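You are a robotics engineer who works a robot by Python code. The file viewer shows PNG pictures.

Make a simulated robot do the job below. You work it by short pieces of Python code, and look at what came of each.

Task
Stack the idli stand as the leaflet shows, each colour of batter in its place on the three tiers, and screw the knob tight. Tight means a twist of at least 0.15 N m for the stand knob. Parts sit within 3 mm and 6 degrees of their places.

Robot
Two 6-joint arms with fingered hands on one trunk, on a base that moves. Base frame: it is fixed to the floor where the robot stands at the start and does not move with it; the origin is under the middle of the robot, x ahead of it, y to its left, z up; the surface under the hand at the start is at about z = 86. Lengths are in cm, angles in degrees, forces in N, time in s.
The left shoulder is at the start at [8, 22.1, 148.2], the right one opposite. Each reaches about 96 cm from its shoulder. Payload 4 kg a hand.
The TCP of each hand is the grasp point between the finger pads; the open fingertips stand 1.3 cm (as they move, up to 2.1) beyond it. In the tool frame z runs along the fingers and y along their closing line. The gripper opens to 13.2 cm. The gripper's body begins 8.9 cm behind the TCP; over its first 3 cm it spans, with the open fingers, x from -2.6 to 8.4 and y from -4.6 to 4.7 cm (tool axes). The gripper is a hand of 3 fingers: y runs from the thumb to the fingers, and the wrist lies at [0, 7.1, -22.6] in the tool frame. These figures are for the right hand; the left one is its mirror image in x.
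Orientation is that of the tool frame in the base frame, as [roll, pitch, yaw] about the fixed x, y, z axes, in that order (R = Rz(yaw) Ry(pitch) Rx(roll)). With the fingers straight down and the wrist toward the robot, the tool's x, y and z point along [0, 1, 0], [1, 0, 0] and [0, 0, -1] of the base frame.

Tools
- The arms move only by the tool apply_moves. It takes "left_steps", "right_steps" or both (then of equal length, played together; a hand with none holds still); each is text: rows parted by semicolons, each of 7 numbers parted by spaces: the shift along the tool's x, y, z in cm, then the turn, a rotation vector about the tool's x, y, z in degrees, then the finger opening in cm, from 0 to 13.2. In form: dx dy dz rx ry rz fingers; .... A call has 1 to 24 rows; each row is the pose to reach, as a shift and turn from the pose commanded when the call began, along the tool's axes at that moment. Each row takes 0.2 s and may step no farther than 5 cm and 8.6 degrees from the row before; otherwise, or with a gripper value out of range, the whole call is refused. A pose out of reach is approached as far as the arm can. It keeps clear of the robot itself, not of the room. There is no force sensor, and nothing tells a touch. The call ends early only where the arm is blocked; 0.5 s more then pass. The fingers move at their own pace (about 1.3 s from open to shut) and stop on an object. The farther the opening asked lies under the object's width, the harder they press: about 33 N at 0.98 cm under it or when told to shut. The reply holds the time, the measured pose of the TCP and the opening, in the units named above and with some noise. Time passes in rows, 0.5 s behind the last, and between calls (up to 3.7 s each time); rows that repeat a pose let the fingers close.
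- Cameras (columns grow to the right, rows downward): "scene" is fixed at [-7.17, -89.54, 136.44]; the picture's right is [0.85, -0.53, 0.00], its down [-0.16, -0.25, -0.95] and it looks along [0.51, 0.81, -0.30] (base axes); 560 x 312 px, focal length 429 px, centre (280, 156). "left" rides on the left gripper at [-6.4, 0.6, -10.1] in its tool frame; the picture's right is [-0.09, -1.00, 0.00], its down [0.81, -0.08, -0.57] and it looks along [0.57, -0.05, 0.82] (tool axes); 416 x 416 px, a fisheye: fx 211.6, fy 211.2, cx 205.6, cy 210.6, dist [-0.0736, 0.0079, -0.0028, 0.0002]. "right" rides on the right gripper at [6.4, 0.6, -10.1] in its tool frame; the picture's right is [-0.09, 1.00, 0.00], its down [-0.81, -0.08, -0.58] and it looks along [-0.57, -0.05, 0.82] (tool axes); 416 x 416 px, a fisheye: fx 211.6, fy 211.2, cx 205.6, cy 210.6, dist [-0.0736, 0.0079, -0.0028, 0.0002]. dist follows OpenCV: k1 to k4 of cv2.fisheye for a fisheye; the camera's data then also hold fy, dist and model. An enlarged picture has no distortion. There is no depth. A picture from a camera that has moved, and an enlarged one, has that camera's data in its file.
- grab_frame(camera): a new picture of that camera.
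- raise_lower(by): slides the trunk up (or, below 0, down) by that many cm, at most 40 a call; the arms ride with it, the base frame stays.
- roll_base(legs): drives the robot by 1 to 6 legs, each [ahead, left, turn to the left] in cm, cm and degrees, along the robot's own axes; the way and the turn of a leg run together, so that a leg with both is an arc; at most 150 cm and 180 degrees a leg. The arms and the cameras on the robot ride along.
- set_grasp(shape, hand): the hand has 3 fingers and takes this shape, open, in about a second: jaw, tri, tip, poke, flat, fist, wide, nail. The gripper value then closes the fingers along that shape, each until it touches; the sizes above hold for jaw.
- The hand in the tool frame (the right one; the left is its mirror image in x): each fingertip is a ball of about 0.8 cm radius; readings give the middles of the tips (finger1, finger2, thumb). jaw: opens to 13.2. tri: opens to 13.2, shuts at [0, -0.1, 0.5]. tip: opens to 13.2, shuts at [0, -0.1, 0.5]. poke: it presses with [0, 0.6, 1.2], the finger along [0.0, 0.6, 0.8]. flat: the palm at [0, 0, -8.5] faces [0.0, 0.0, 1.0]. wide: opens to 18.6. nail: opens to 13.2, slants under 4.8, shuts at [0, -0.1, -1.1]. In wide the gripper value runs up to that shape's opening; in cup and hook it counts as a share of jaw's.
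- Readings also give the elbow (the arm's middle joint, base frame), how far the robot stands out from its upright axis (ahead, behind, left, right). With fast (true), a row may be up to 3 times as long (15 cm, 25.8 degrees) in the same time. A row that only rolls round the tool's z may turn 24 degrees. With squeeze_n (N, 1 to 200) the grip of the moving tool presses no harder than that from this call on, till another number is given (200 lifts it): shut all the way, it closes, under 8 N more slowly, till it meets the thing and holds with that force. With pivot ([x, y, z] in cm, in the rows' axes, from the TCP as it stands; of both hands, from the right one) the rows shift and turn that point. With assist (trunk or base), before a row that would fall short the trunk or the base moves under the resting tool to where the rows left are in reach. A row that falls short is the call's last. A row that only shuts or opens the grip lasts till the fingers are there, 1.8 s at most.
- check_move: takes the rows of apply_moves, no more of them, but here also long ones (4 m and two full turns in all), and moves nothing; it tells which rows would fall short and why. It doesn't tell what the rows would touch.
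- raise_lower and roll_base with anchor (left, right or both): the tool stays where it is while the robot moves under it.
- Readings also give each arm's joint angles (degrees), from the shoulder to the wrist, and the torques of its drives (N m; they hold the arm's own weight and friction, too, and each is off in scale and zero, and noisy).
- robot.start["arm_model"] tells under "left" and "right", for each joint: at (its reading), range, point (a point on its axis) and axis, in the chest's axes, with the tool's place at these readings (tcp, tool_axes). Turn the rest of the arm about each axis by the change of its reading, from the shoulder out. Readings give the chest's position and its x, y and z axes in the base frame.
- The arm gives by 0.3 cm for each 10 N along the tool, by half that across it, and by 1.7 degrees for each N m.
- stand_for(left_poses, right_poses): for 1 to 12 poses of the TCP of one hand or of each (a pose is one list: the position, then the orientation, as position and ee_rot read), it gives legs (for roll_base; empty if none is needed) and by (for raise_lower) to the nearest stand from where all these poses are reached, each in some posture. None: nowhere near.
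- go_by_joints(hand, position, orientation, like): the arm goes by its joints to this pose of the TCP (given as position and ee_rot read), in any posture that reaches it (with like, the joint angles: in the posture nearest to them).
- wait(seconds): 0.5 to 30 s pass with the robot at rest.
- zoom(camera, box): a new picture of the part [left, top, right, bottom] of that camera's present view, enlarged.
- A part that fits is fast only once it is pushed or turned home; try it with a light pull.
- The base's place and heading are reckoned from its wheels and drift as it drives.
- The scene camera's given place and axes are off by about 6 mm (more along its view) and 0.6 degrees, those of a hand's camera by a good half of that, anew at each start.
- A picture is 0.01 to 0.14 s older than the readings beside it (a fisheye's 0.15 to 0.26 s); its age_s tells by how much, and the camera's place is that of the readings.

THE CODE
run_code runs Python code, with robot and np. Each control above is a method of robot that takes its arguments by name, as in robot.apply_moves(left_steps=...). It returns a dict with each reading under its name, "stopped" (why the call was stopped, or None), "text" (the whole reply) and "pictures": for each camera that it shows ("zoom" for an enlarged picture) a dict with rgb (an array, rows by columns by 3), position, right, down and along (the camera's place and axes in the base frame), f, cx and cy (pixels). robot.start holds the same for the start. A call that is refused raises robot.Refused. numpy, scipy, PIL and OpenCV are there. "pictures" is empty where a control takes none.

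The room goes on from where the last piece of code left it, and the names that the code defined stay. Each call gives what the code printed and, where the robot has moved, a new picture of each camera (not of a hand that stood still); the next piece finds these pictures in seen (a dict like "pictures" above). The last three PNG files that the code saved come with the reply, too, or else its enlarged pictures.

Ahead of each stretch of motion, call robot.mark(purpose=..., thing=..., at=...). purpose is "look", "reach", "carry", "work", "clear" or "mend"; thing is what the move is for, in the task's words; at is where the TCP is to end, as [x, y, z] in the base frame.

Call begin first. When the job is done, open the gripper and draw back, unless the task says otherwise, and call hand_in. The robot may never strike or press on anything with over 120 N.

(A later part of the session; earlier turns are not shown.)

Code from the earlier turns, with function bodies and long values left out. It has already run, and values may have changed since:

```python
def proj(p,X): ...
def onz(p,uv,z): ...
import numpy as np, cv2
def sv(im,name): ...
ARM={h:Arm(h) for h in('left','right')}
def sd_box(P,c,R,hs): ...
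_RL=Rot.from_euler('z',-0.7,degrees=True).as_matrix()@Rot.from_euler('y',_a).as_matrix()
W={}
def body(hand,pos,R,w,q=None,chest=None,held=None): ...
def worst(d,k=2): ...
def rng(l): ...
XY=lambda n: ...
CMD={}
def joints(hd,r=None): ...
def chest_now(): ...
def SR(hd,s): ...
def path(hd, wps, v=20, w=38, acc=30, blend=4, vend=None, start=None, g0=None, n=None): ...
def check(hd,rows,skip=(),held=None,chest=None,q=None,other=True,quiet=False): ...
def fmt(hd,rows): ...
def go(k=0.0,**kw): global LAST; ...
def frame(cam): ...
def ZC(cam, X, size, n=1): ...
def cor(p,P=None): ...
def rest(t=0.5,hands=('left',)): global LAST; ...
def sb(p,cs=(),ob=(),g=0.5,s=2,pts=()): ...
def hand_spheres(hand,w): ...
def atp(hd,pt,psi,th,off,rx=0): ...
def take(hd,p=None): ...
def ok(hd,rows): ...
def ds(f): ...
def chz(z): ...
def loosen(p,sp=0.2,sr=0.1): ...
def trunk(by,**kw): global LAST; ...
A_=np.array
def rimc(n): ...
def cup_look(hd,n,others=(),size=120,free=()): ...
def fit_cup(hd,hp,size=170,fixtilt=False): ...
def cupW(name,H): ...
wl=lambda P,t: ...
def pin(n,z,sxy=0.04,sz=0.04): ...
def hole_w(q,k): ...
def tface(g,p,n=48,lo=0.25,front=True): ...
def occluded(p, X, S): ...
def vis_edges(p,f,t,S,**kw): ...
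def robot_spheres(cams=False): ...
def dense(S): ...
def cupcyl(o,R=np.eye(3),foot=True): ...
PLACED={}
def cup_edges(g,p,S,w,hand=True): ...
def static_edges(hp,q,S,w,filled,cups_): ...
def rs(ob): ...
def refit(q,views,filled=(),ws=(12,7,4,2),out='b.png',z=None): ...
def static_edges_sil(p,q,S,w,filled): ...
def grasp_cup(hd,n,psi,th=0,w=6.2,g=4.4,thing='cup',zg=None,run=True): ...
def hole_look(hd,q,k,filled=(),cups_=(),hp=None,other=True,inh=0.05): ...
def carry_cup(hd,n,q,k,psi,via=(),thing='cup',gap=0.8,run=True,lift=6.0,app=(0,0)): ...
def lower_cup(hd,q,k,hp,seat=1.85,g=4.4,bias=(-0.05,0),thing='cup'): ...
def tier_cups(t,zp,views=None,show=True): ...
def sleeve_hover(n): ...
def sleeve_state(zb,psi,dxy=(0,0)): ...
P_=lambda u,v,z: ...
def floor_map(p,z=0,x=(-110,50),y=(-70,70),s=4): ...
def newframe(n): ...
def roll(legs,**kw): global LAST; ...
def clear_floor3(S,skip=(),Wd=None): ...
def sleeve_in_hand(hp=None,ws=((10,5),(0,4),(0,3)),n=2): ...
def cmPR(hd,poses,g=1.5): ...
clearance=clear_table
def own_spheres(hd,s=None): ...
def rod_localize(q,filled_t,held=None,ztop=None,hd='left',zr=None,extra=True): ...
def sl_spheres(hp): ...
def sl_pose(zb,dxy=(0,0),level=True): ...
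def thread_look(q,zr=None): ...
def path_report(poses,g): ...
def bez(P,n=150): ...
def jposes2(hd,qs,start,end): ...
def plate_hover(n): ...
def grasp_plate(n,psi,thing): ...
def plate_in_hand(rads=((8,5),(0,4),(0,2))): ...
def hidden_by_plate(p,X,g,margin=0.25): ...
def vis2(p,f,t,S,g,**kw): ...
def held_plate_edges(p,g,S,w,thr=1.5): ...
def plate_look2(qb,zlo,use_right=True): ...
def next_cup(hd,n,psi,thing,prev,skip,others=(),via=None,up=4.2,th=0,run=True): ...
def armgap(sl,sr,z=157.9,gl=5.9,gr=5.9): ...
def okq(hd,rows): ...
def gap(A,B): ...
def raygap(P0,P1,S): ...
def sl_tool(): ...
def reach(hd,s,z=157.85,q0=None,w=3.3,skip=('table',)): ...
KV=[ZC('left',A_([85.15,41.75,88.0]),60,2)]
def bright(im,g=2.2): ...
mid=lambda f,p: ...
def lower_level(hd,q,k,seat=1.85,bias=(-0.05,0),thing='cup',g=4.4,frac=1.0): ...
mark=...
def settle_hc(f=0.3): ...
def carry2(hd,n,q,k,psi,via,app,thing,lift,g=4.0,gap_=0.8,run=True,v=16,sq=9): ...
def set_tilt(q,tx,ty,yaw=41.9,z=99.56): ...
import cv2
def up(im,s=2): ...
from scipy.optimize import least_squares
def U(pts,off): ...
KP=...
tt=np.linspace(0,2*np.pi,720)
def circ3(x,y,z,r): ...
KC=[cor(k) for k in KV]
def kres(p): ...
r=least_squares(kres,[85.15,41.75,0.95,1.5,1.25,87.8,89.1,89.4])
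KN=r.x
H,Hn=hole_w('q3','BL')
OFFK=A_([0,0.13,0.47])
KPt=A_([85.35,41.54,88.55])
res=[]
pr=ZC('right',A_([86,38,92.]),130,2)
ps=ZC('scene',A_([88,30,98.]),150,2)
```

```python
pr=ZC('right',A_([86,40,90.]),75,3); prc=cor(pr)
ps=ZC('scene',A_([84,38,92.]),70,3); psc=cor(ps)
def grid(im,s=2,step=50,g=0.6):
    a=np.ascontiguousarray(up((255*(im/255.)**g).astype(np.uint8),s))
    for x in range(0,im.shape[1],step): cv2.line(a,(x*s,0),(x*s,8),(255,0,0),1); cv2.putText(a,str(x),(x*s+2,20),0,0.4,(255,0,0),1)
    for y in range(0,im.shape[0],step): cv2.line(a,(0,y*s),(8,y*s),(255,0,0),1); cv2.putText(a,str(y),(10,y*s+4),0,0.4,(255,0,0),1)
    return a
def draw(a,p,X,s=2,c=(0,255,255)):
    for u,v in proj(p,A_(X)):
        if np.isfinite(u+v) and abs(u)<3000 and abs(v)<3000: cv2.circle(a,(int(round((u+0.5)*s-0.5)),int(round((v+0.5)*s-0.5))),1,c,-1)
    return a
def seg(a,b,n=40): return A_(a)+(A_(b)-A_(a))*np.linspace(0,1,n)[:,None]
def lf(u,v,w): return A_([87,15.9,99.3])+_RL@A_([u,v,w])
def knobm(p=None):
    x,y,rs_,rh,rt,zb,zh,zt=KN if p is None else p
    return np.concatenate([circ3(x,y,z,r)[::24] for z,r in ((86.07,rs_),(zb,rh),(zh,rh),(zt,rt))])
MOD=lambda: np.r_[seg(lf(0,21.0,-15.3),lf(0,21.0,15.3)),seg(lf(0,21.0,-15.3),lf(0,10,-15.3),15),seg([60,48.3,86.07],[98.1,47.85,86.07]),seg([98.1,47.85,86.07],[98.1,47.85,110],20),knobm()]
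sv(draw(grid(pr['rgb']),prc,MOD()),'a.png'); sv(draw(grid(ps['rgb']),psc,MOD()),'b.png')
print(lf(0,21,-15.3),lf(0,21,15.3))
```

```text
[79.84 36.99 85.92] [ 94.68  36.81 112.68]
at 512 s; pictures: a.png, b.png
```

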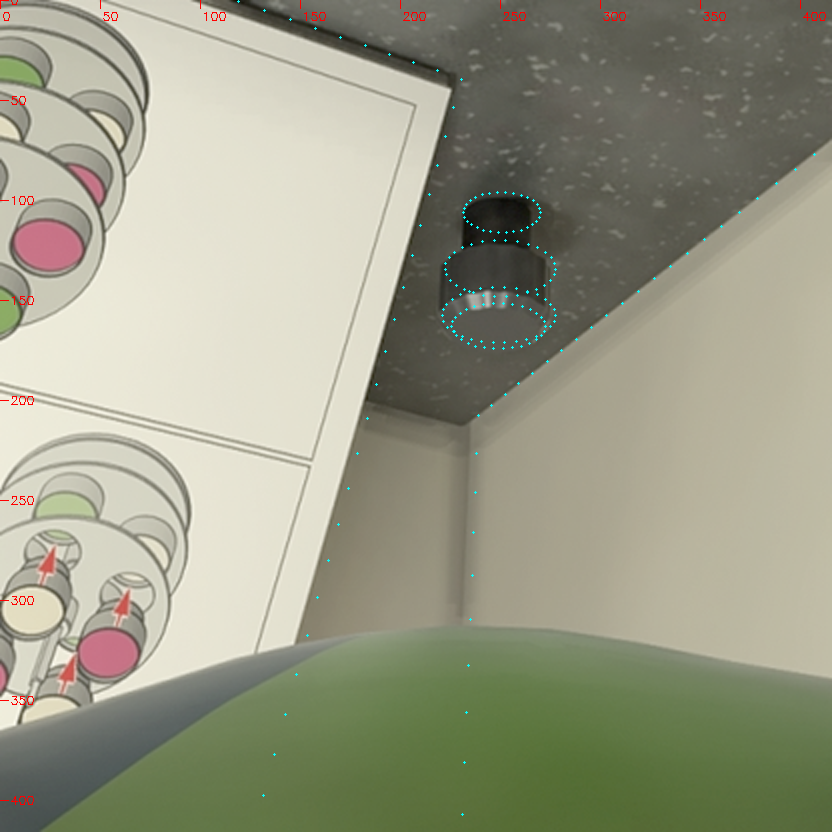

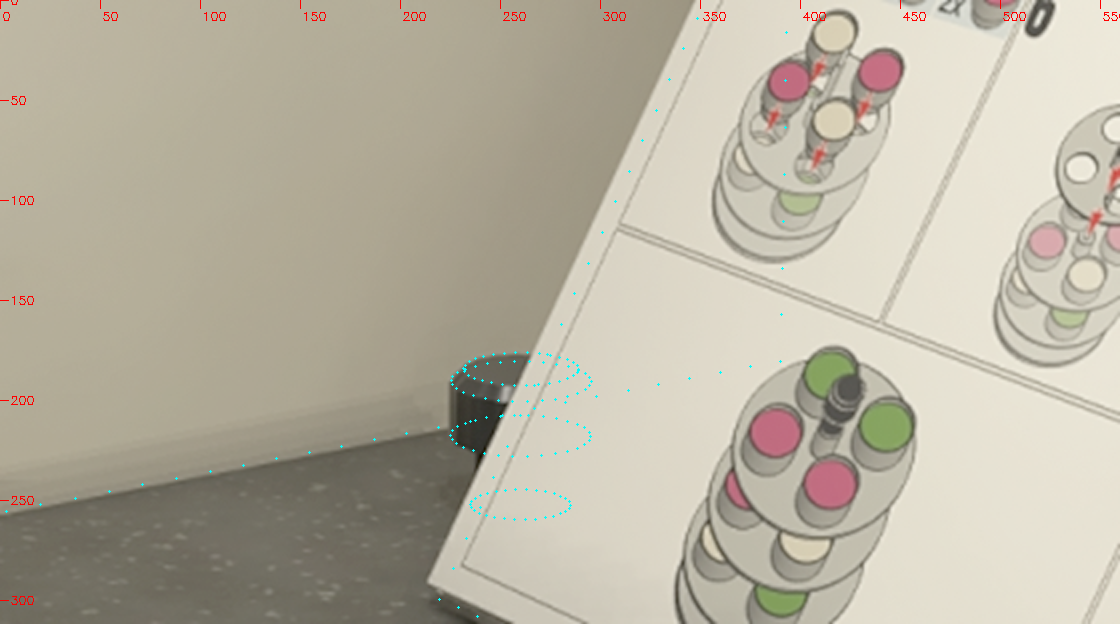

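```python
KN=A_([85.35,41.55,1.12,1.66,1.37,87.83,89.22,89.53])
def kcl(S):
    P,r=S[:,:3],S[:,3]
    a=48.6-0.012*(P[:,0]-36)-P[:,1]-r
    b=sd_box(P,A_([87,15.9,99.3]),_RL,A_([0.25,20.9,15.3]))-r
    return a,b
HS=hand_spheres('left',3.9)
best=[]
for th in range(-24,41,4):
  for rx in range(-12,21,4):
    for psi in range(-260,-70,5):
        s=atp('left',KPt,psi,th,OFFK,rx); R=SR('left',s)
        S=np.c_[s[:3]+HS[:,:3]@R.T,HS[:,3]]; a,b=kcl(S); c=min(a.min(),b.min())
        if c>0.1: best.append((c,th,rx,psi,s,R))
print(len(best))
res=[]
for c,th,rx,psi,s,R in best:
    for z in (128,134,140):
        for q0_ in ([12,55,35,-20,-50,-150.],[12,55,35,20,-50,150.]):
            q,e=ARM['left'].ik(s[:3],R,A_(q0_),chz(z),clip=False)
            q[5]=(q[5]+180)%360-180
            if e>0.05 or q[2]<22 or ARM['left'].margin(q).min()<4: continue
            S=body('left',s[:3],R,3.9,q,chz(z)); a,b=kcl(S); c2=min(a.min(),b.min())
            cs=clearance(S,('table','knob')); c3=min(v for k,v in cs.items() if k not in ('lwall','leaflet','leafback'))
            res.append((round(c2,2),th,rx,psi,z,round(c3,1),q.round(0).tolist(),round(a.min(),2),round(b.min(),2))); break
res.sort(key=lambda r:-r[0]); print(len(res))
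for lim in (8,12,16,20,28,45):
    print('tilt<=',lim)
    for r in [r for r in res if np.hypot(r[1],r[2])<=lim+0.1 and abs(r[2])<=12][:4]: print('   ',r)
```

```text
62
139
tilt<= 8
tilt<= 12
    (np.float64(0.46), -8, 8, -160, 134, np.float64(6.8), [12.0, 53.0, 36.0, -17.0, -43.0, -168.0], np.float64(0.46), np.float64(0.77))
    (np.float64(0.41), -8, 4, -155, 128, np.float64(4.6), [11.0, 59.0, 36.0, -19.0, -54.0, -164.0], np.float64(0.48), np.float64(0.41))
    (np.float64(0.38), -8, 8, -155, 128, np.float64(1.6), [11.0, 54.0, 45.0, -20.0, -54.0, -164.0], np.float64(0.8), np.float64(0.38))
    (np.float64(0.38), -8, 8, -155, 134, np.float64(7.0), [11.0, 55.0, 33.0, -23.0, -44.0, -159.0], np.float64(0.8), np.float64(0.38))
tilt<= 16
    (np.float64(0.68), -8, 12, -160, 134, np.float64(4.7), [11.0, 48.0, 44.0, -18.0, -42.0, -168.0], np.float64(0.71), np.float64(0.68))
    (np.float64(0.68), -8, 12, -160, 140, np.float64(7.3), [11.0, 53.0, 24.0, -25.0, -28.0, -159.0], np.float64(0.71), np.float64(0.68))
    (np.float64(0.46), -8, 8, -160, 134, np.float64(6.8), [12.0, 53.0, 36.0, -17.0, -43.0, -168.0], np.float64(0.46), np.float64(0.77))
    (np.float64(0.41), -8, 4, -155, 128, np.float64(4.6), [11.0, 59.0, 36.0, -19.0, -54.0, -164.0], np.float64(0.48), np.float64(0.41))
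tilt<= 20
    (np.float64(0.68), -8, 12, -160, 134, np.float64(4.7), [11.0, 48.0, 44.0, -18.0, -42.0, -168.0], np.float64(0.71), np.float64(0.68))
    (np.float64(0.68), -8, 12, -160, 140, np.float64(7.3), [11.0, 53.0, 24.0, -25.0, -28.0, -159.0], np.float64(0.71), np.float64(0.68))
    (np.float64(0.46), -8, 8, -160, 134, np.float64(6.8), [12.0, 53.0, 36.0, -17.0, -43.0, -168.0], np.float64(0.46), np.float64(0.77))
    (np.float64(0.41), -8, 4, -155, 128, np.float64(4.6), [11.0, 59.0, 36.0, -19.0, -54.0, -164.0], np.float64(0.48), np.float64(0.41))
tilt<= 28
    (np.float64(0.68), -8, 12, -160, 134, np.float64(4.7), [11.0, 48.0, 44.0, -18.0, -42.0, -168.0], np.float64(0.71), np.float64(0.68))
    (np.float64(0.68), -8, 12, -160, 140, np.float64(7.3), [11.0, 53.0, 24.0, -25.0, -28.0, -159.0], np.float64(0.71), np.float64(0.68))
    (np.float64(0.46), -8, 8, -160, 134, np.float64(6.8), [12.0, 53.0, 36.0, -17.0, -43.0, -168.0], np.float64(0.46), np.float64(0.77))
    (np.float64(0.41), -8, 4, -155, 128, np.float64(4.6), [11.0, 59.0, 36.0, -19.0, -54.0, -164.0], np.float64(0.48), np.float64(0.41))
tilt<= 45
    (np.float64(0.68), -8, 12, -160, 134, np.float64(4.7), [11.0, 48.0, 44.0, -18.0, -42.0, -168.0], np.float64(0.71), np.float64(0.68))
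    (np.float64(0.68), -8, 12, -160, 140, np.float64(7.3), [11.0, 53.0, 24.0, -25.0, -28.0, -159.0], np.float64(0.71), np.float64(0.68))
    (np.float64(0.46), -8, 8, -160, 134, np.float64(6.8), [12.0, 53.0, 36.0, -17.0, -43.0, -168.0], np.float64(0.46), np.float64(0.77))
    (np.float64(0.41), -8, 4, -155, 128, np.float64(4.6), [11.0, 59.0, 36.0, -19.0, -54.0, -164.0], np.float64(0.48), np.float64(0.41))
at 512 s; pictures: none, as the robot has not moved
```

```python
def stroke_scan(hd,z,rx,th=0,dx=0,dy=0,zk=104.6,mm=3,q4min=18):
    ch=chz(z); okp=[]
    for psi in range(-180,180,5):
        s=atp(hd,[45.92-dx,18.62-dy,zk],psi,th,OFFK,rx); R=SR(hd,s)
        q=ARM[hd].any(s[:3],R,ch)
        if q is None: continue
        if ARM[hd].margin(q).min()>=mm and q[2]>=q4min: okp.append(psi)
    return rng(okp)
for hd in ('left','right'):
  for z in (158.5,):
    for rx in (0,6,12):
      for dx in ((0,-10,-20,-25) if hd=='left' else (0,-4,-8)):
        print(hd,z,'rx',rx,'base dx',dx,stroke_scan(hd,z,rx,dx=dx))
```

```text
left 158.5 rx 0 base dx 0 -175..-95 85..165
left 158.5 rx 0 base dx -10 -175..-90 80..165
left 158.5 rx 0 base dx -20 -170..-75 65..165
left 158.5 rx 0 base dx -25 -170..-40 30..165
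left 158.5 rx 6 base dx 0 -175..-100 85..165
left 158.5 rx 6 base dx -10 -175..-90 80..165
left 158.5 rx 6 base dx -20 -175..-75 70..165
left 158.5 rx 6 base dx -25 -175..-65 55..165
left 158.5 rx 12 base dx 0 -175..-100 90..165
left 158.5 rx 12 base dx -10 -175..-90 85..165
left 158.5 rx 12 base dx -20 -175..-80 70..165
left 158.5 rx 12 base dx -25 -175..-75 70..165
right 158.5 rx 0 base dx 0 -180..-140 -120..-25 125..175
right 158.5 rx 0 base dx -4 -180..-145 -120..-20 115..175
right 158.5 rx 0 base dx -8 -180..-145 -125..-5 95..175
right 158.5 rx 6 base dx 0 -180..-140 -120..-25 125..175
right 158.5 rx 6 base dx -4 -180..-145 -120..-20 115..175
right 158.5 rx 6 base dx -8 -180..-145 -125..-10 100..175
right 158.5 rx 12 base dx 0 -180..-140 -120..-25 125..175
right 158.5 rx 12 base dx -4 -180..-140 -125..-20 115..175
right 158.5 rx 12 base dx -8 -180..-145 -125..-25 115..175
at 512 s; pictures: none, as the robot has not moved
```

```python
from scipy.optimize import minimize
def kgrasp(p,pt=None,z=None):
    psi,th,rx,zz=p; s=atp('left',KPt if pt is None else pt,psi,th,OFFK,rx); R=SR('left',s)
    q,e=ARM['left'].ik(s[:3],R,A_([11,52,35,-20,-38,-162.]),chz(zz),clip=False)
    S=body('left',s[:3],R,3.9,q,chz(zz)); a,b=kcl(S)
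    return s,q,e,a.min(),b.min(),ARM['left'].margin(q).min()
def kcost(p):
    s,q,e,a,b,m=kgrasp(p)
    return -min(a,b)+10*e+0.3*max(0,7-m)+0.1*max(0,30-q[2])+0.004*(p[2]**2*0.5+p[1]**2*0.3)*0.5
r=minimize(kcost,[-158,-8,10,135],method='Nelder-Mead',options=dict(maxiter=400,xatol=0.05,fatol=1e-3))
print(r.x.round(1),[np.round(x,2) for x in kgrasp(r.x)])
for p in ([-158,-8,10,135],[-159,-9,10,136],[-160,-10,10,137],[-158,-8,8,135],[-160,-10,12,137]): print(p,[np.round(x,2) for x in kgrasp(p)[1:]])
s=kgrasp([-159,-9,10,136])[0]; R=SR('left',s); print([ (s[:3]+R@A_(t)).round(2) for t in ([1.2,2.3,.5],[-1.2,2.3,.5],[0,-2.4,.4])])
```

```text
[-159.1   -8.1   10.   135.5] [array([  85.42,   41.49,   89.03, -159.06,   -8.14,   10.01]), array([  11.33,   51.47,   36.03,  -19.77,  -40.1 , -164.63]), np.float64(0.0), np.float64(0.68), np.float64(0.68), np.float64(7.37)]
[-158, -8, 10, 135] [array([  11.2 ,   51.54,   36.71,  -20.59,  -41.2 , -163.32]), np.float64(0.0), np.float64(0.73), np.float64(0.6), np.float64(8.68)]
[-159, -9, 10, 136] [array([  11.04,   52.09,   33.85,  -21.64,  -38.94, -163.28]), np.float64(0.0), np.float64(0.85), np.float64(0.52), np.float64(8.72)]
[-160, -10, 10, 137] [array([  10.88,   52.88,   30.52,  -22.97,  -36.45, -162.93]), np.float64(0.0), np.float64(0.98), np.float64(0.33), np.float64(9.07)]
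[-158, -8, 8, 135] [array([  11.28,   54.29,   31.95,  -20.43,  -41.21, -163.03]), np.float64(0.0), np.float64(0.59), np.float64(0.61), np.float64(8.97)]
[-160, -10, 12, 137] [array([  10.83,   50.1 ,   35.26,  -22.96,  -36.36, -163.36]), np.float64(0.0), np.float64(1.1), np.float64(0.3), np.float64(8.64)]
[array([83.76, 39.73, 87.96]), array([82.91, 41.94, 88.34]), array([87.69, 42.35, 89.05])]
at 512 s; pictures: none, as the robot has not moved
```

```python
KO=(-158.5,-8,8.5); ZK=135.0; dz=157.84-ZK
sG=atp('left',KPt,KO[0],KO[1],OFFK,KO[2]); sS=sG+[-3.0,-1.2,5.5,0,0,0]; sPre=sS+[0,0,dz,0,0,0]
s0=CMD['right'].copy(); sU=s0.copy(); sU[2]+=4.5
sPR=A_([54,-12,118,150,0,0.])
rr=path('right',[(sU,5.9,1.5,10),(np.r_[53.0,15.0,111,131,0,0],5.9,5,20),(sPR,5.9,0,22)],v=22,w=40,acc=25,g0=5.9)
check('right',rr,skip=('table','3BL','P3'),other=False); a=check('right',rr[3:],skip=('table',),other=False); print(okq('right',rr))
rl=path('left',[(np.r_[36,29,110,-122,8,2],5.0,8,22),(np.r_[62,36.5,116,-146,-3,6],3.9,10,24),(sPre,3.9,0,22)],v=24,w=40,acc=25)
b=check('left',rl,other=False); print(okq('left',rl),len(rl))
for k0 in (3,5,7):
    print(k0,[float(armgap(rl[int(np.clip(i-k0,0,len(rl)-1))][:6],rr[min(i,len(rr)-1)][:6])[0]) for i in range(len(rl)+k0)])
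for d in (0,6,12,18,dz):
    S=body('left',sPre[:3]-[0,0,d],SR('left',sPre),3.9,b[0],chz(157.84-d)); x,y=kcl(S)
    Sr=body('right',sPR[:3]-[0,0,d],SR('right',sPR),5.9,a[0],chz(157.84-d))
    print(d,round(x.min(),1),round(y.min(),1),worst(clearance(S,()),4),worst(clearance(Sr,()),2))
```

```text
right 14 rows; ik err 0.01; joint margin 6.9 (5.0, 'j6') dq/row 9 q [ -20.   10.  121.  -30. -101. -144.] [('3FL', (1.25, 0.0)), ('3BR', (1.64, 0.0)), ('2BL', (4.03, 0.0)), ('rod', (4.33, 3.0)), ('sl3', (4.33, 0.0))]
right 11 rows; ik err 0.01; joint margin 6.9 (2.0, 'j6') dq/row 9 q [ -20.   10.  121.  -30. -101. -144.] [('rod', (4.33, 0.0)), ('3BL', (4.72, 0.0)), ('3BR', (4.91, 0.0)), ('P3', (5.16, 0.0)), ('3FL', (5.34, 0.0))]
True
left 18 rows; ik err 0.00; joint margin 2.4 (17.0, 'j7') dq/row 11 q [  10.   45.   59.  -16.  -58. -170.] [('lwall', (1.83, 17.0)), ('3FL', (8.03, 4.0)), ('P3', (8.8, 2.5)), ('bwall', (9.97, 17.0)), ('leaflet', (10.24, 17.0))]
False 18
3 [7.9, 7.9, 8.1, 9.3, 10.3, 11.4, 12.0, 11.6, 12.2, 14.9, 18.4, 21.7, 24.5, 26.6, 27.2, 26.0, 24.5, 23.4, 22.7, 22.4, 22.3]
5 [7.9, 7.9, 8.1, 9.3, 11.1, 13.0, 14.7, 16.1, 17.4, 18.0, 19.4, 21.2, 22.8, 24.0, 25.1, 26.6, 27.2, 26.0, 24.5, 23.4, 22.7, 22.4, 22.3]
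7 [7.9, 7.9, 8.1, 9.3, 11.1, 13.0, 15.2, 17.5, 19.7, 21.6, 23.2, 23.4, 23.5, 23.4, 23.4, 24.0, 25.1, 26.6, 27.2, 26.0, 24.5, 23.4, 22.7, 22.4, 22.3]
0 1.8 10.4 [('lwall', 1.83), ('bwall', 9.97), ('leaflet', 10.24), ('rod', 25.78)] [('P3', 25.63), ('3BR', 25.77)]
6 1.8 7.8 [('lwall', 1.83), ('leaflet', 7.61), ('bwall', 9.97), ('rod', 19.99)] [('P3', 22.0), ('3BR', 22.61)]
12 1.8 5.5 [('lwall', 1.83), ('leaflet', 5.23), ('bwall', 9.97), ('rod', 14.33)] [('table', 18.57), ('P3', 19.28)]
18 1.8 3.9 [('lwall', 1.83), ('leaflet', 3.54), ('3FL', 8.64), ('knob', 8.9)] [('table', 12.57), ('P3', 17.82)]
22.840000000000003 1.8 2.5 [('lwall', 1.83), ('leaflet', 2.34), ('3FL', 3.8), ('knob', 4.06)] [('table', 7.73), ('P3', 17.27)]
at 512 s; pictures: scene
```

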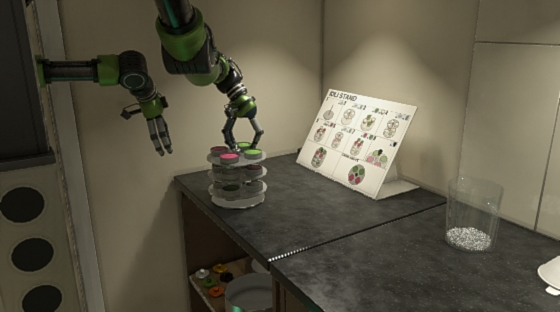

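```python
ZK=135.8; dz=157.84-ZK
sS=sG+[-2.0,-1.3,5.0,4.5,0,0]; sPre=sS+[0,0,dz,0,0,0]
rl=path('left',[(np.r_[36,29,110,-120,8,2],5.0,8,22),(np.r_[62,36.0,115,-140,-3,6],3.9,10,24),(sPre,3.9,0,22)],v=24,w=40,acc=25)
b=check('left',rl,other=False); print(okq('left',rl),len(rl))
sG2=sG+[0,0,dz,0,0,0]
r2=np.r_[rl,[np.r_[sG2+[0,0,2.5,0,0,0],3.9],np.r_[sG2,3.9]]]
check('left',r2,other=False); print(okq('left',r2))
S=body('left',sS[:3],SR('left',sS),3.9,b[0],chz(ZK)); x,y=kcl(S); print(round(x.min(),1),round(y.min(),1),worst(clearance(S,()),4))
```

```text
left 18 rows; ik err 0.00; joint margin 6.3 (3.0, 'j4') dq/row 10 q [   9.   48.   52.  -22.  -55. -162.] [('lwall', (2.25, 17.0)), ('3FL', (7.89, 4.0)), ('P3', (8.74, 2.5)), ('leaflet', (8.99, 17.0)), ('bwall', (9.06, 17.0))]
False 18
left 20 rows; ik err 0.00; joint margin 6.3 (3.0, 'j4') dq/row 16 q [  11.   54.   30.  -21.  -39. -162.] [('lwall', (0.59, 18.0)), ('leaflet', (6.23, 19.0)), ('bwall', (6.97, 19.0)), ('3FL', (7.89, 4.0)), ('P3', (8.74, 2.5))]
False
2.2 1.3 [('leaflet', 1.07), ('lwall', 2.25), ('knob', 3.56), ('leafback', 5.82)]
at 512 s; pictures: scene
```

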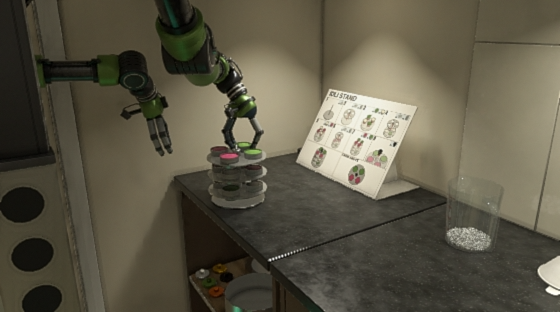

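```python
try: ok('left',rl)
except RuntimeError as e: print(e)
```

```text
left hand would fall short: row 6, 7, 8, 9, 10, 11, 12, 13, 14, 15, 16, 17, 18 (row 6: the arm would meet the other arm; short by 0.7 cm and 1.0 degrees; another posture of the arm reaches the last pose; with assist the robot looks for a place from which the rows are in reach)
left fingertips at the last pose, as now bent (base frame): [[80.5, 38.7, 115.4], [81.5, 36.5, 115.1], [87.8, 40.6, 116.5]]
not in reach
at 512 s; pictures: scene
```

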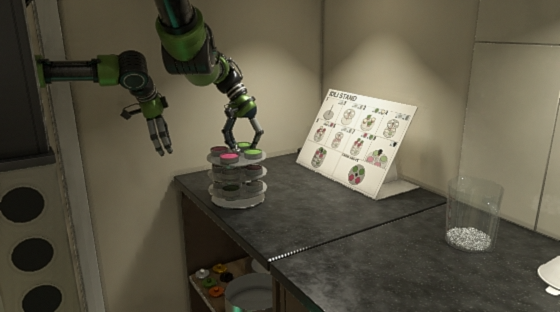

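```python
sS=sG+[-2.8,-1.0,5.5,4.5,0,0]; sPre=sS+[0,0,dz,0,0,0]
rl=path('left',[(np.r_[36,29,110,-120,8,2],5.0,8,22),(np.r_[62,36.0,115,-140,-3,6],3.9,10,24),(sPre,3.9,0,22)],v=24,w=40,acc=25)
b=check('left',rl,other=False)
S=body('left',sS[:3],SR('left',sS),3.9,b[0],chz(ZK)); x,y=kcl(S); print(round(x.min(),1),round(y.min(),1),worst(clearance(S,()),4))
k0=5; rl2=np.r_[np.repeat([np.r_[CMD['left'],5.9]],k0,0),rl]; rr2=np.r_[rr,np.repeat(rr[-1:],len(rl2)-len(rr),0)]
t=robot.check_move(left_steps=fmt('left',rl2),right_steps=fmt('right',rr2))['text']; print(len(rl2),t)
if 'fall short' not in t and min(x.min(),y.min())>1.5:
    mark('clear','green batter cup',sPR)
    go(right=np.array([np.r_[s0,5.9]]))
    mark('reach','stand knob',sS)
    go(left=rl2,right=rr2)
    rest()
    hp=frame('left'); take('left',hp)
    kz=ZC('left',A_([85.35,41.55,88.5]),90,2)
    sv(draw(grid(kz['rgb']),cor(kz),MOD()),'a.png')
    ps=ZC('scene',np.r_[XY('R'),95.0],90,2); sv(sb(ps,[],[],g=0.7,s=2),'b.png')
```

```text
left 18 rows; ik err 0.00; joint margin 6.3 (3.0, 'j4') dq/row 10 q [  10.   46.   55.  -21.  -57. -163.] [('lwall', (1.96, 17.0)), ('3FL', (7.88, 4.0)), ('P3', (8.74, 2.5)), ('bwall', (9.86, 17.0)), ('leaflet', (9.97, 17.0))]
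2.0 2.2 [('lwall', 1.96), ('leaflet', 2.06), ('knob', 4.06), ('3FL', 5.21)]
23 every row is in reach
left fingertips at the last pose, as now bent (base frame): [[79.7, 39.0, 115.9], [80.7, 36.8, 115.6], [87.0, 40.9, 117.0]]
right fingertips at the last pose, as now bent (base frame): [[50.9, -12.0, 117.8], [52.2, -9.9, 117.8], [56.8, -14.1, 118.0]]
t 513.4 right at [ 50.65  21.6  101.08 126.4   -0.1   -0.3 ] off [ 0.7  -0.58  0.03 -0.47 -0.08  0.46] grip 5.8 tips [[1.25, 3.7, 0.51], [-1.08, 3.66, 0.53], [0.05, -3.87, 0.45]] q [-55.5, 39.2, 0.0, 44.6, -37.6, -96.7, -71.9] tq [0.17, 25.79, -0.16, 8.54, -0.61, -0.16, -0.07] chest [4.0, 0.41, 157.84] stopped None
t 518.7 left at [  83.6    39.29  116.86 -155.1    -7.8     8.8 ] off [ 0.97 -1.21  0.29 -1.1   0.2   0.3 ] grip 3.94 tips [[-1.18, 2.76, 0.55], [1.2, 2.84, 0.5], [-0.01, -2.87, 0.45]] q [10.1, 45.1, 0.0, 57.8, -20.2, -57.4, -164.0] tq [-0.21, 22.79, 0.42, 8.3, -0.28, 0.58, 0.04] chest [4.38, 0.26, 157.83] stopped None
t 518.7 right at [ 54.18 -12.64 118.29 149.2   -0.3    0.4 ] off [ 0.18 -0.64  0.29 -0.8  -0.3   0.4 ] grip 5.8 tips [[1.25, 3.7, 0.51], [-1.08, 3.66, 0.53], [0.05, -3.87, 0.45]] q [-20.9, 9.6, 0.0, 121.1, -30.8, -100.6, -143.5] tq [0.93, 13.67, -0.48, 7.91, -0.41, 0.39, -0.03] chest [4.38, 0.26, 157.83] stopped None
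t 519.2 left at [  83.63   39.29  116.85 -155.1    -7.8     8.8 ] off [ 1.   -1.21  0.28 -1.1   0.2   0.3 ] grip 3.94 tips [[-1.18, 2.76, 0.55], [1.2, 2.84, 0.5], [-0.01, -2.87, 0.45]] q [10.1, 45.1, 0.0, 57.7, -20.2, -57.4, -164.0] tq [-0.11, 21.93, 0.44, 8.95, -0.18, 0.48, 0.0] chest [4.39, 0.26, 157.83] stopped None
left true [  82.7    40.38  116.69 -154.39   -7.81    8.73] true-cmd [ 0.07 -0.12  0.12 -0.39  0.19  0.23]
at 519 s; pictures: scene, right, left, a.png, b.png
```

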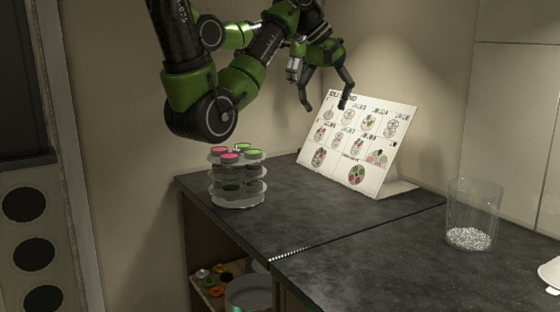

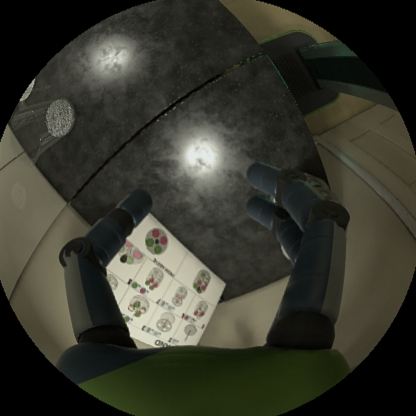

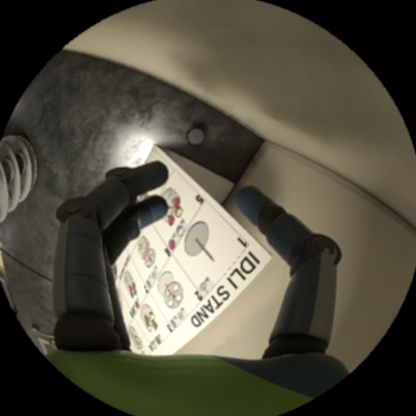

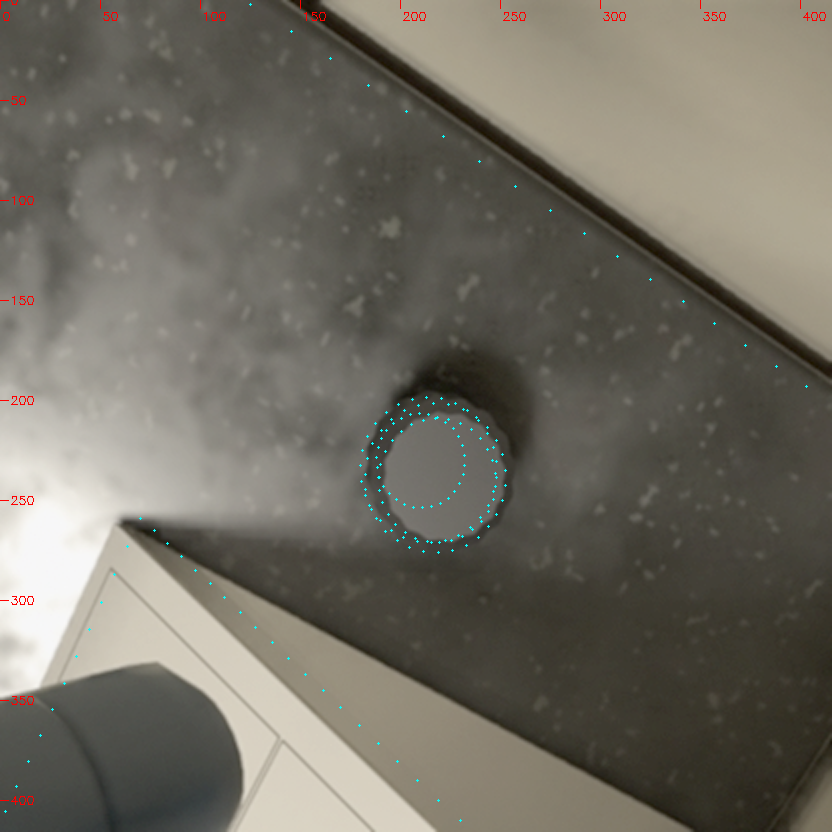

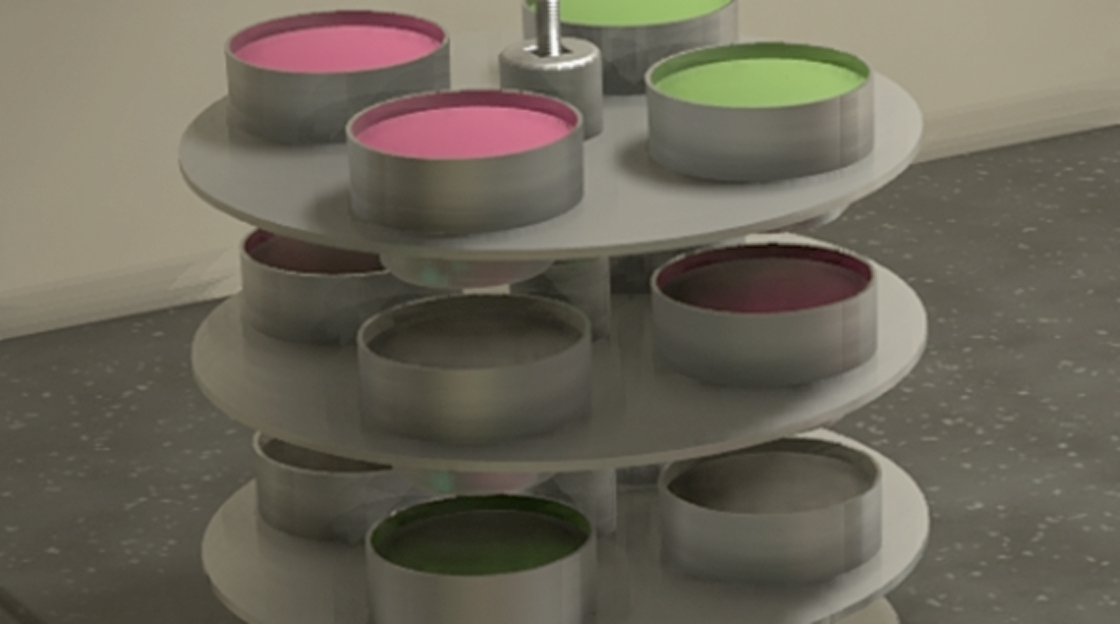

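```python
kc=cor(kz)
P=lambda u,v,z: onz(kc,((u+0.5)/2-0.5,(v+0.5)/2-0.5),z).round(2)
print('knob top',P(443,475,89.53),'top face dia',np.linalg.norm(P(384,475,89.53)-P(503,475,89.53)).round(2),'head dia',np.linalg.norm(P(371,473,89.2)-P(514,473,89.2)).round(2))
print('table edge',P(285,0,86.07),P(550,187,86.07),P(830,385,86.07))
print('wall at table height (upper bound)',P(320,0,86.07),P(830,362,86.07))
print('leaflet base line',P(122,520,86.07),P(400,672,86.07),P(700,830,86.07))
print(kc['position'])
print(W['knob'], 'edge ray test',[P(438,831,z) for z in (96,97,98,99,100)])
```

```text
knob top [85.41 41.74 89.53] top face dia 2.79 head dia 3.37
table edge [78.2  48.54 86.07] [85.16 48.41 86.07] [93.76 48.24 86.07]
wall at table height (upper bound) [78.86 48.94 86.07] [93.44 48.69 86.07]
leaflet base line [79.46 36.75 86.07] [87.39 36.59 86.07] [97.3  36.55 86.07]
[ 78.78  44.02 127.28]
[(85.35, 41.54, 1.22, 86.06, 87.85), (85.35, 41.54, 1.72, 87.8, 89.53)] edge ray test [array([87.63, 35.73, 96.  ]), array([87.35, 36.  , 97.  ]), array([87.07, 36.26, 98.  ]), array([86.78, 36.53, 99.  ]), array([ 86.5 ,  36.79, 100.  ])]
at 519 s; pictures: none, as the robot has not moved
```

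```python
KN[:2]=[85.41,41.74]; KN[3]=1.68; KN[4]=1.39; KPt=A_([85.41,41.74,88.55])
W['knob']=[(85.41,41.74,1.15,86.06,87.85),(85.41,41.74,1.7,87.8,89.53)]
def kcl(S):
    P,r=S[:,:3],S[:,3]
    a=48.75-0.017*(P[:,0]-85)-P[:,1]-r
    u=(P-A_([87,15.9,99.3]))@_RL[:,0]+0.3      # >0 behind the board's face
    dy=P[:,1]-36.75; dzt=P[:,2]-113.0
    o=np.sqrt(np.maximum(-u,0)**2+np.maximum(dy,0)**2+np.maximum(dzt,0)**2)+np.minimum(np.maximum(np.maximum(-u,dy),dzt),0)
    return a,o-r
for p in ([-158.5,-8,8.5,135.8],[-158,-5,6,135],[-157,-4,5,134],[-156,-3,5,134],[-155,-2,4,133],[-154,0,4,133],[-157,-4,7,135.5],[-156,-3,7,135.5],[-156,-2,7,135.5],[-155,0,7,135.5]): print(p,[np.round(x,2) for x in kgrasp(p)[1:]])
```

```text
[-158.5, -8, 8.5, 135.8] [array([  11.5 ,   54.45,   30.14,  -20.61,  -38.93, -162.99]), np.float64(0.0), np.float64(1.15), np.float64(0.91), np.float64(9.01)]
[-158, -5, 6, 135] [array([  12.49,   57.16,   27.06,  -16.07,  -40.26, -164.54]), np.float64(0.0), np.float64(0.42), np.float64(1.02), np.float64(7.46)]
[-157, -4, 5, 134] [array([  12.73,   57.95,   27.5 ,  -15.03,  -42.42, -164.29]), np.float64(0.0), np.float64(0.23), np.float64(1.0), np.float64(7.71)]
[-156, -3, 5, 134] [array([  12.93,   57.81,   27.81,  -14.76,  -42.6 , -163.25]), np.float64(0.0), np.float64(0.11), np.float64(0.97), np.float64(8.75)]
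[-155, -2, 4, 133] [array([  13.19,   58.63,   28.15,  -13.76,  -44.65, -162.95]), np.float64(0.0), np.float64(-0.09), np.float64(0.96), np.float64(9.05)]
[-154, 0, 4, 133] [array([  13.71,   57.97,   29.51,  -12.1 ,  -45.  , -162.5 ]), np.float64(0.0), np.float64(-0.37), np.float64(0.98), np.float64(9.5)]
[-157, -4, 7, 135.5] [array([  12.63,   55.71,   28.88,  -16.25,  -39.69, -163.16]), np.float64(0.01), np.float64(0.38), np.float64(0.98), np.float64(8.84)]
[-156, -3, 7, 135.5] [array([  12.82,   55.6 ,   29.13,  -16.05,  -39.85, -162.05]), np.float64(0.01), np.float64(0.27), np.float64(0.94), np.float64(9.95)]
[-156, -2, 7, 135.5] [array([  13.14,   55.22,   29.91,  -14.57,  -39.94, -162.75]), np.float64(0.01), np.float64(0.09), np.float64(0.98), np.float64(9.25)]
[-155, 0, 7, 135.5] [array([  13.65,   54.7 ,   30.96,  -12.93,  -40.17, -162.28]), np.float64(0.01), np.float64(-0.19), np.float64(0.99), np.float64(9.72)]
at 519 s; pictures: none, as the robot has not moved
```

```python
for p in ([-157,-7.5,7.5,135.3],[-156,-7,7,135.3],[-155,-6.5,6.5,135.3]): print(p,[np.round(x,2) for x in kgrasp(p)[1:]])
s=CMD['left'].copy(); d=22.5
S=body('left',s[:3]-[0,0,d],SR('left',s),3.9,joints('left'),chz(157.83-d)); x,y=kcl(S); c=clearance(S,()); print(round(x.min(),1),round(y.min(),1),worst(c,5))
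sr=CMD['right']; print(worst(clearance(body('right',sr[:3]-[0,0,d],SR('right',sr),5.9,joints('right'),chz(157.83-d)),()),3))
if min(x.min(),y.min())>1.5:
    trunk(-d); rest()
    hp=frame('left'); take('left',hp)
    kz=ZC('left',A_([85.41,41.74,88.5]),130,2)
    sv(draw(grid(kz['rgb']),cor(kz),MOD()),'a.png')
```

```text
[-157, -7.5, 7.5, 135.3] [array([  11.49,   56.06,   28.15,  -21.35,  -39.96, -160.96]), np.float64(0.01), np.float64(1.08), np.float64(0.83), np.float64(11.04)]
[-156, -7, 7, 135.3] [array([  11.53,   57.32,   25.81,  -22.02,  -39.66, -159.18]), np.float64(0.0), np.float64(1.02), np.float64(0.78), np.float64(12.82)]
[-155, -6.5, 6.5, 135.3] [array([  11.59,   58.7 ,   23.22,  -22.72,  -39.23, -157.33]), np.float64(0.0), np.float64(0.95), np.float64(0.73), np.float64(14.67)]
2.8 2.0 [('leaflet', 1.81), ('lwall', 2.02), ('knob', 3.73), ('3FL', 4.27), ('rod', 5.3)]
[('table', 8.07), ('P3', 17.28), ('P2', 17.87)]
t 522.6 left at [  83.58   39.25   94.4  -155.1    -7.8     8.8 ] off [ 0.88 -1.13  0.02 -0.71  0.01  0.07] grip 3.94 tips [[-1.18, 2.76, 0.55], [1.2, 2.84, 0.5], [-0.01, -2.87, 0.45]] q [10.1, 45.1, 0.0, 57.8, -20.2, -57.4, -164.0] tq [-0.32, 22.22, 0.62, 8.92, -0.25, 0.62, 0.05] chest [4.33, 0.25, 135.52] stopped None
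t 522.6 right at [ 54.22 -12.49  95.89 149.2   -0.3    0.4 ] off [ 0.22 -0.49  0.2  -0.8  -0.3   0.4 ] grip 5.8 tips [[1.25, 3.7, 0.51], [-1.08, 3.66, 0.53], [0.05, -3.87, 0.45]] q [-20.9, 9.6, 0.0, 120.9, -30.8, -100.5, -143.4] tq [0.61, 13.27, 0.17, 7.82, -0.29, 0.42, -0.01] chest [4.33, 0.25, 135.52] stopped None
t 523.1 left at [  83.56   39.36   94.35 -155.1    -7.8     8.8 ] off [ 0.86 -1.02 -0.03 -0.71  0.01  0.07] grip 3.94 tips [[-1.18, 2.76, 0.55], [1.2, 2.84, 0.5], [-0.01, -2.87, 0.45]] q [10.1, 45.1, 0.0, 57.7, -20.2, -57.3, -164.0] tq [-0.04, 22.05, 0.58, 8.97, -0.16, 0.46, -0.01] chest [4.35, 0.25, 135.52] stopped None
left true [  82.75   40.24   94.38 -154.29   -7.88    8.75] true-cmd [ 0.05 -0.15  0.    0.1  -0.07  0.02]
at 523 s; pictures: scene, right, left, a.png
```

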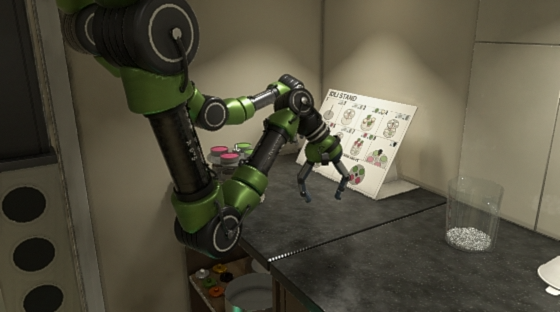

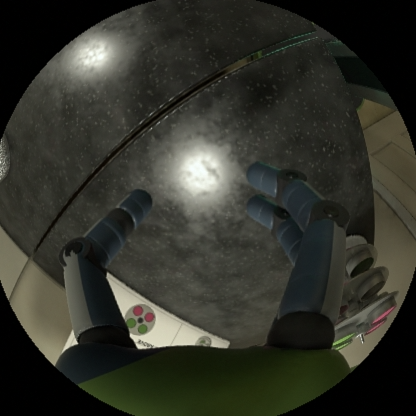

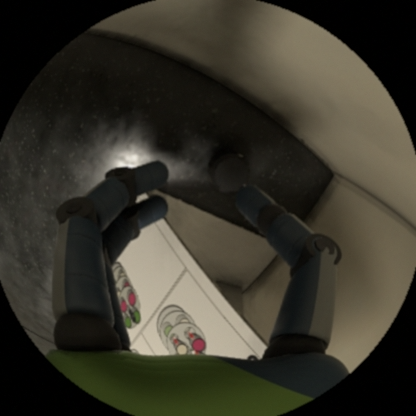

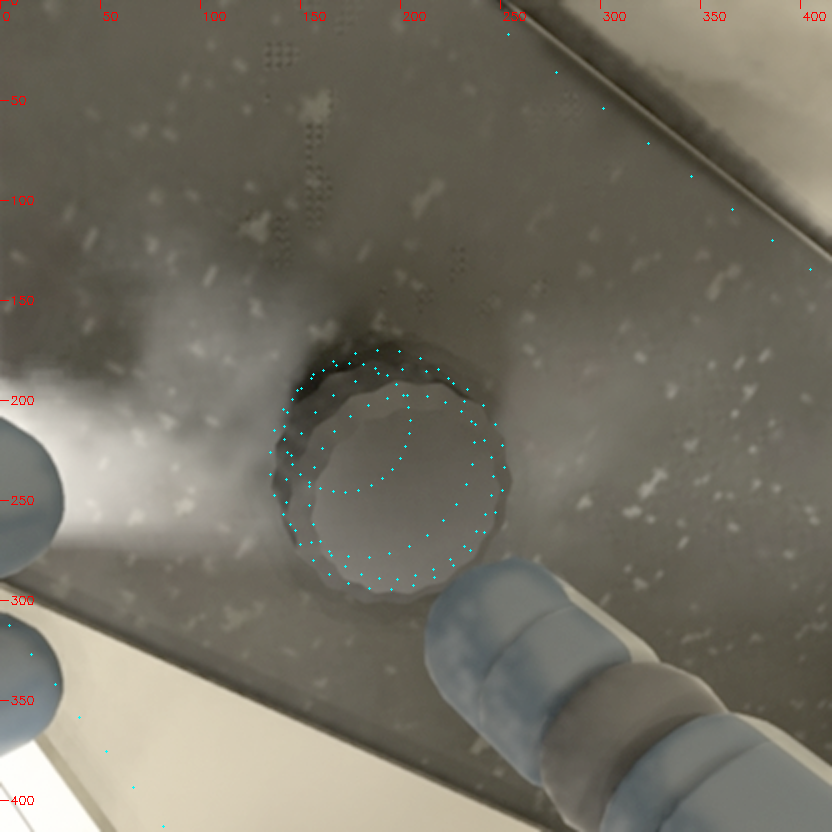

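```python
def stretch(im,lo=1,hi=99):
    g=im.astype(float); a,b=np.percentile(g,[lo,hi]); return np.clip((g-a)/(b-a)*255,0,255).astype(np.uint8)
kz=ZC('left',A_([85.41,41.7,89.0]),75,4)
im=kz['rgb']; c=im[60:356,60:356].astype(float); a,b=np.percentile(c,[0.5,90]); im2=np.clip((im-a)/(b-a)*220,0,255).astype(np.uint8)
sv(draw(grid(im2,g=1.0),cor(kz),knobm()[60:90]),'a.png')
```

```text
at 523 s; pictures: a.png
```

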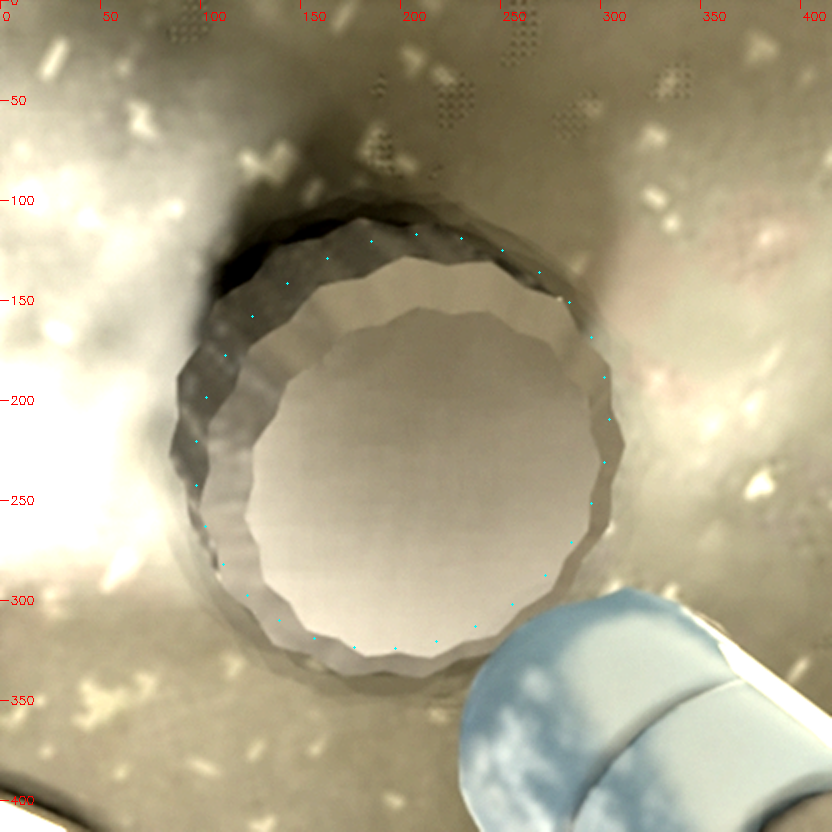

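```python
def V2(pts): return (A_(pts).astype(float)+0.5)/2-0.5
obsK=[('ht',V2([(405,257),(492,261),(560,298),(608,363),(625,445),(608,527),(425,675),(345,673),(275,640),(222,578),(200,500),(208,420),(248,345),(320,287)])),
      ('tp',V2([(420,307),(497,312),(555,345),(590,405),(600,465),(585,535),(555,588),(435,657),(365,656),(305,635),(262,585),(245,515),(255,445),(290,380),(350,330)])),
      ('hb',V2([(362,218),(280,245),(218,300),(178,378),(171,450)]))]
kc=cor(kz)
def f(p):
    x,y,dz_,rh,rt,hb,ch=p; d={'hb':(89.22-hb+dz_,rh),'ht':(89.22+dz_,rh),'tp':(89.22+ch+dz_,rt)}; out=[]
    for n,uv in obsK:
        P_=proj(kc,circ3(x,y,*d[n])); out+=list(np.linalg.norm(P_[None]-uv[:,None],axis=-1).min(1))
    return np.r_[out,dz_/0.15,(rh-1.7)/0.02]
r=least_squares(f,[85.4,41.6,0,1.7,1.4,1.39,0.31]); print(r.x.round(2),np.sqrt((r.fun**2).mean()))
```

```text
[85.53 41.62  0.14  1.72  1.43  1.36  0.33] 0.9176907876131835
at 523 s; pictures: none, as the robot has not moved
```

```python
KN=A_([85.53,41.62,1.14,1.72,1.43,87.93,89.29,89.61]); KPt=A_([85.53,41.62,88.6])
W['knob']=[(85.53,41.62,1.15,86.06,87.9),(85.53,41.62,1.72,87.9,89.6)]
_kcl=kcl
def kcl(S): return _kcl(S-[0.12,-0.12,0,0])
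KO=(-157,-7.5,7.5); sG=atp('left',KPt,KO[0],KO[1],OFFK,KO[2]); sH=sG+[0,0,2.4,0,0,0]
rows=path('left',[(sH+[-0.2,-0.1,1.0,0,0,0],4.0,1.0,8),(sH,4.0,0,5)],v=8,w=15,acc=14); rows[:,6]=3.9
def kcheck(rows,w=3.9):
    q=joints('left'); ch=chest_now(); ma=mb=9
    for s in rows:
        R=SR('left',s); q,e=ARM['left'].ik(s[:3],R,q,ch,clip=False); a,b=kcl(body('left',s[:3],R,w,q,ch)); ma=min(ma,a.min()); mb=min(mb,b.min())
    return round(ma,2),round(mb,2)
check('left',rows); print(kcheck(rows),okq('left',np.r_[rows,[np.r_[sG,3.9]]]))
mark('reach','stand knob',sG)
go(left=rows); rest()
hp=frame('left'); take('left',hp)
def kpic(c,size=85,n=4,hi=90):
    z=ZC('left',A_(c),size,n); im=z['rgb']; cc=im[60:356,60:356].astype(float); a,b=np.percentile(cc,[0.5,hi])
    return z,np.clip((im-a)/(b-a)*220,0,255).astype(np.uint8)
kz,im2=kpic([85.53,41.62,89.0],100)
sv(draw(grid(im2,g=0.8),cor(kz),knobm()[30:]),'a.png')
```

```text
left 6 rows; ik err 0.01; joint margin 7.6 (2.0, 'j7') dq/row 7 q [  11.   54.   36.  -20.  -46. -163.] [('lwall', (0.44, 5.0)), ('knob', (0.6, 5.0)), ('leaflet', (0.63, 5.0)), ('table', (3.56, 5.0)), ('leafback', (3.88, 5.0))]
(np.float64(1.08), np.float64(1.23)) True
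t 525.2 left at [  86.53   40.69   91.55 -157.8    -7.5     7.5 ] off [ 0.91 -0.9   0.07 -0.8   0.    0.  ] grip 3.94 tips [[-1.18, 2.76, 0.55], [1.2, 2.84, 0.5], [-0.01, -2.87, 0.45]] q [11.4, 54.0, 0.0, 36.5, -19.4, -45.6, -163.5] tq [-0.38, 23.54, 0.6, 8.71, -0.03, 0.46, -0.05] chest [4.37, 0.26, 135.51] stopped None
t 525.7 left at [  86.52   40.67   91.55 -157.8    -7.5     7.4 ] off [ 0.9  -0.92  0.07 -0.8   0.   -0.1 ] grip 3.94 tips [[-1.18, 2.76, 0.55], [1.2, 2.84, 0.5], [-0.01, -2.87, 0.45]] q [11.4, 54.0, 0.0, 36.6, -19.4, -45.6, -163.5] tq [-0.04, 24.16, 0.49, 8.67, -0.12, 0.51, -0.03] chest [4.37, 0.26, 135.51] stopped None
left true [  85.68   41.57   91.41 -157.02   -7.36    7.4 ] true-cmd [ 0.06 -0.02 -0.07 -0.02  0.14 -0.1 ]
at 526 s; pictures: scene, left, a.png
```

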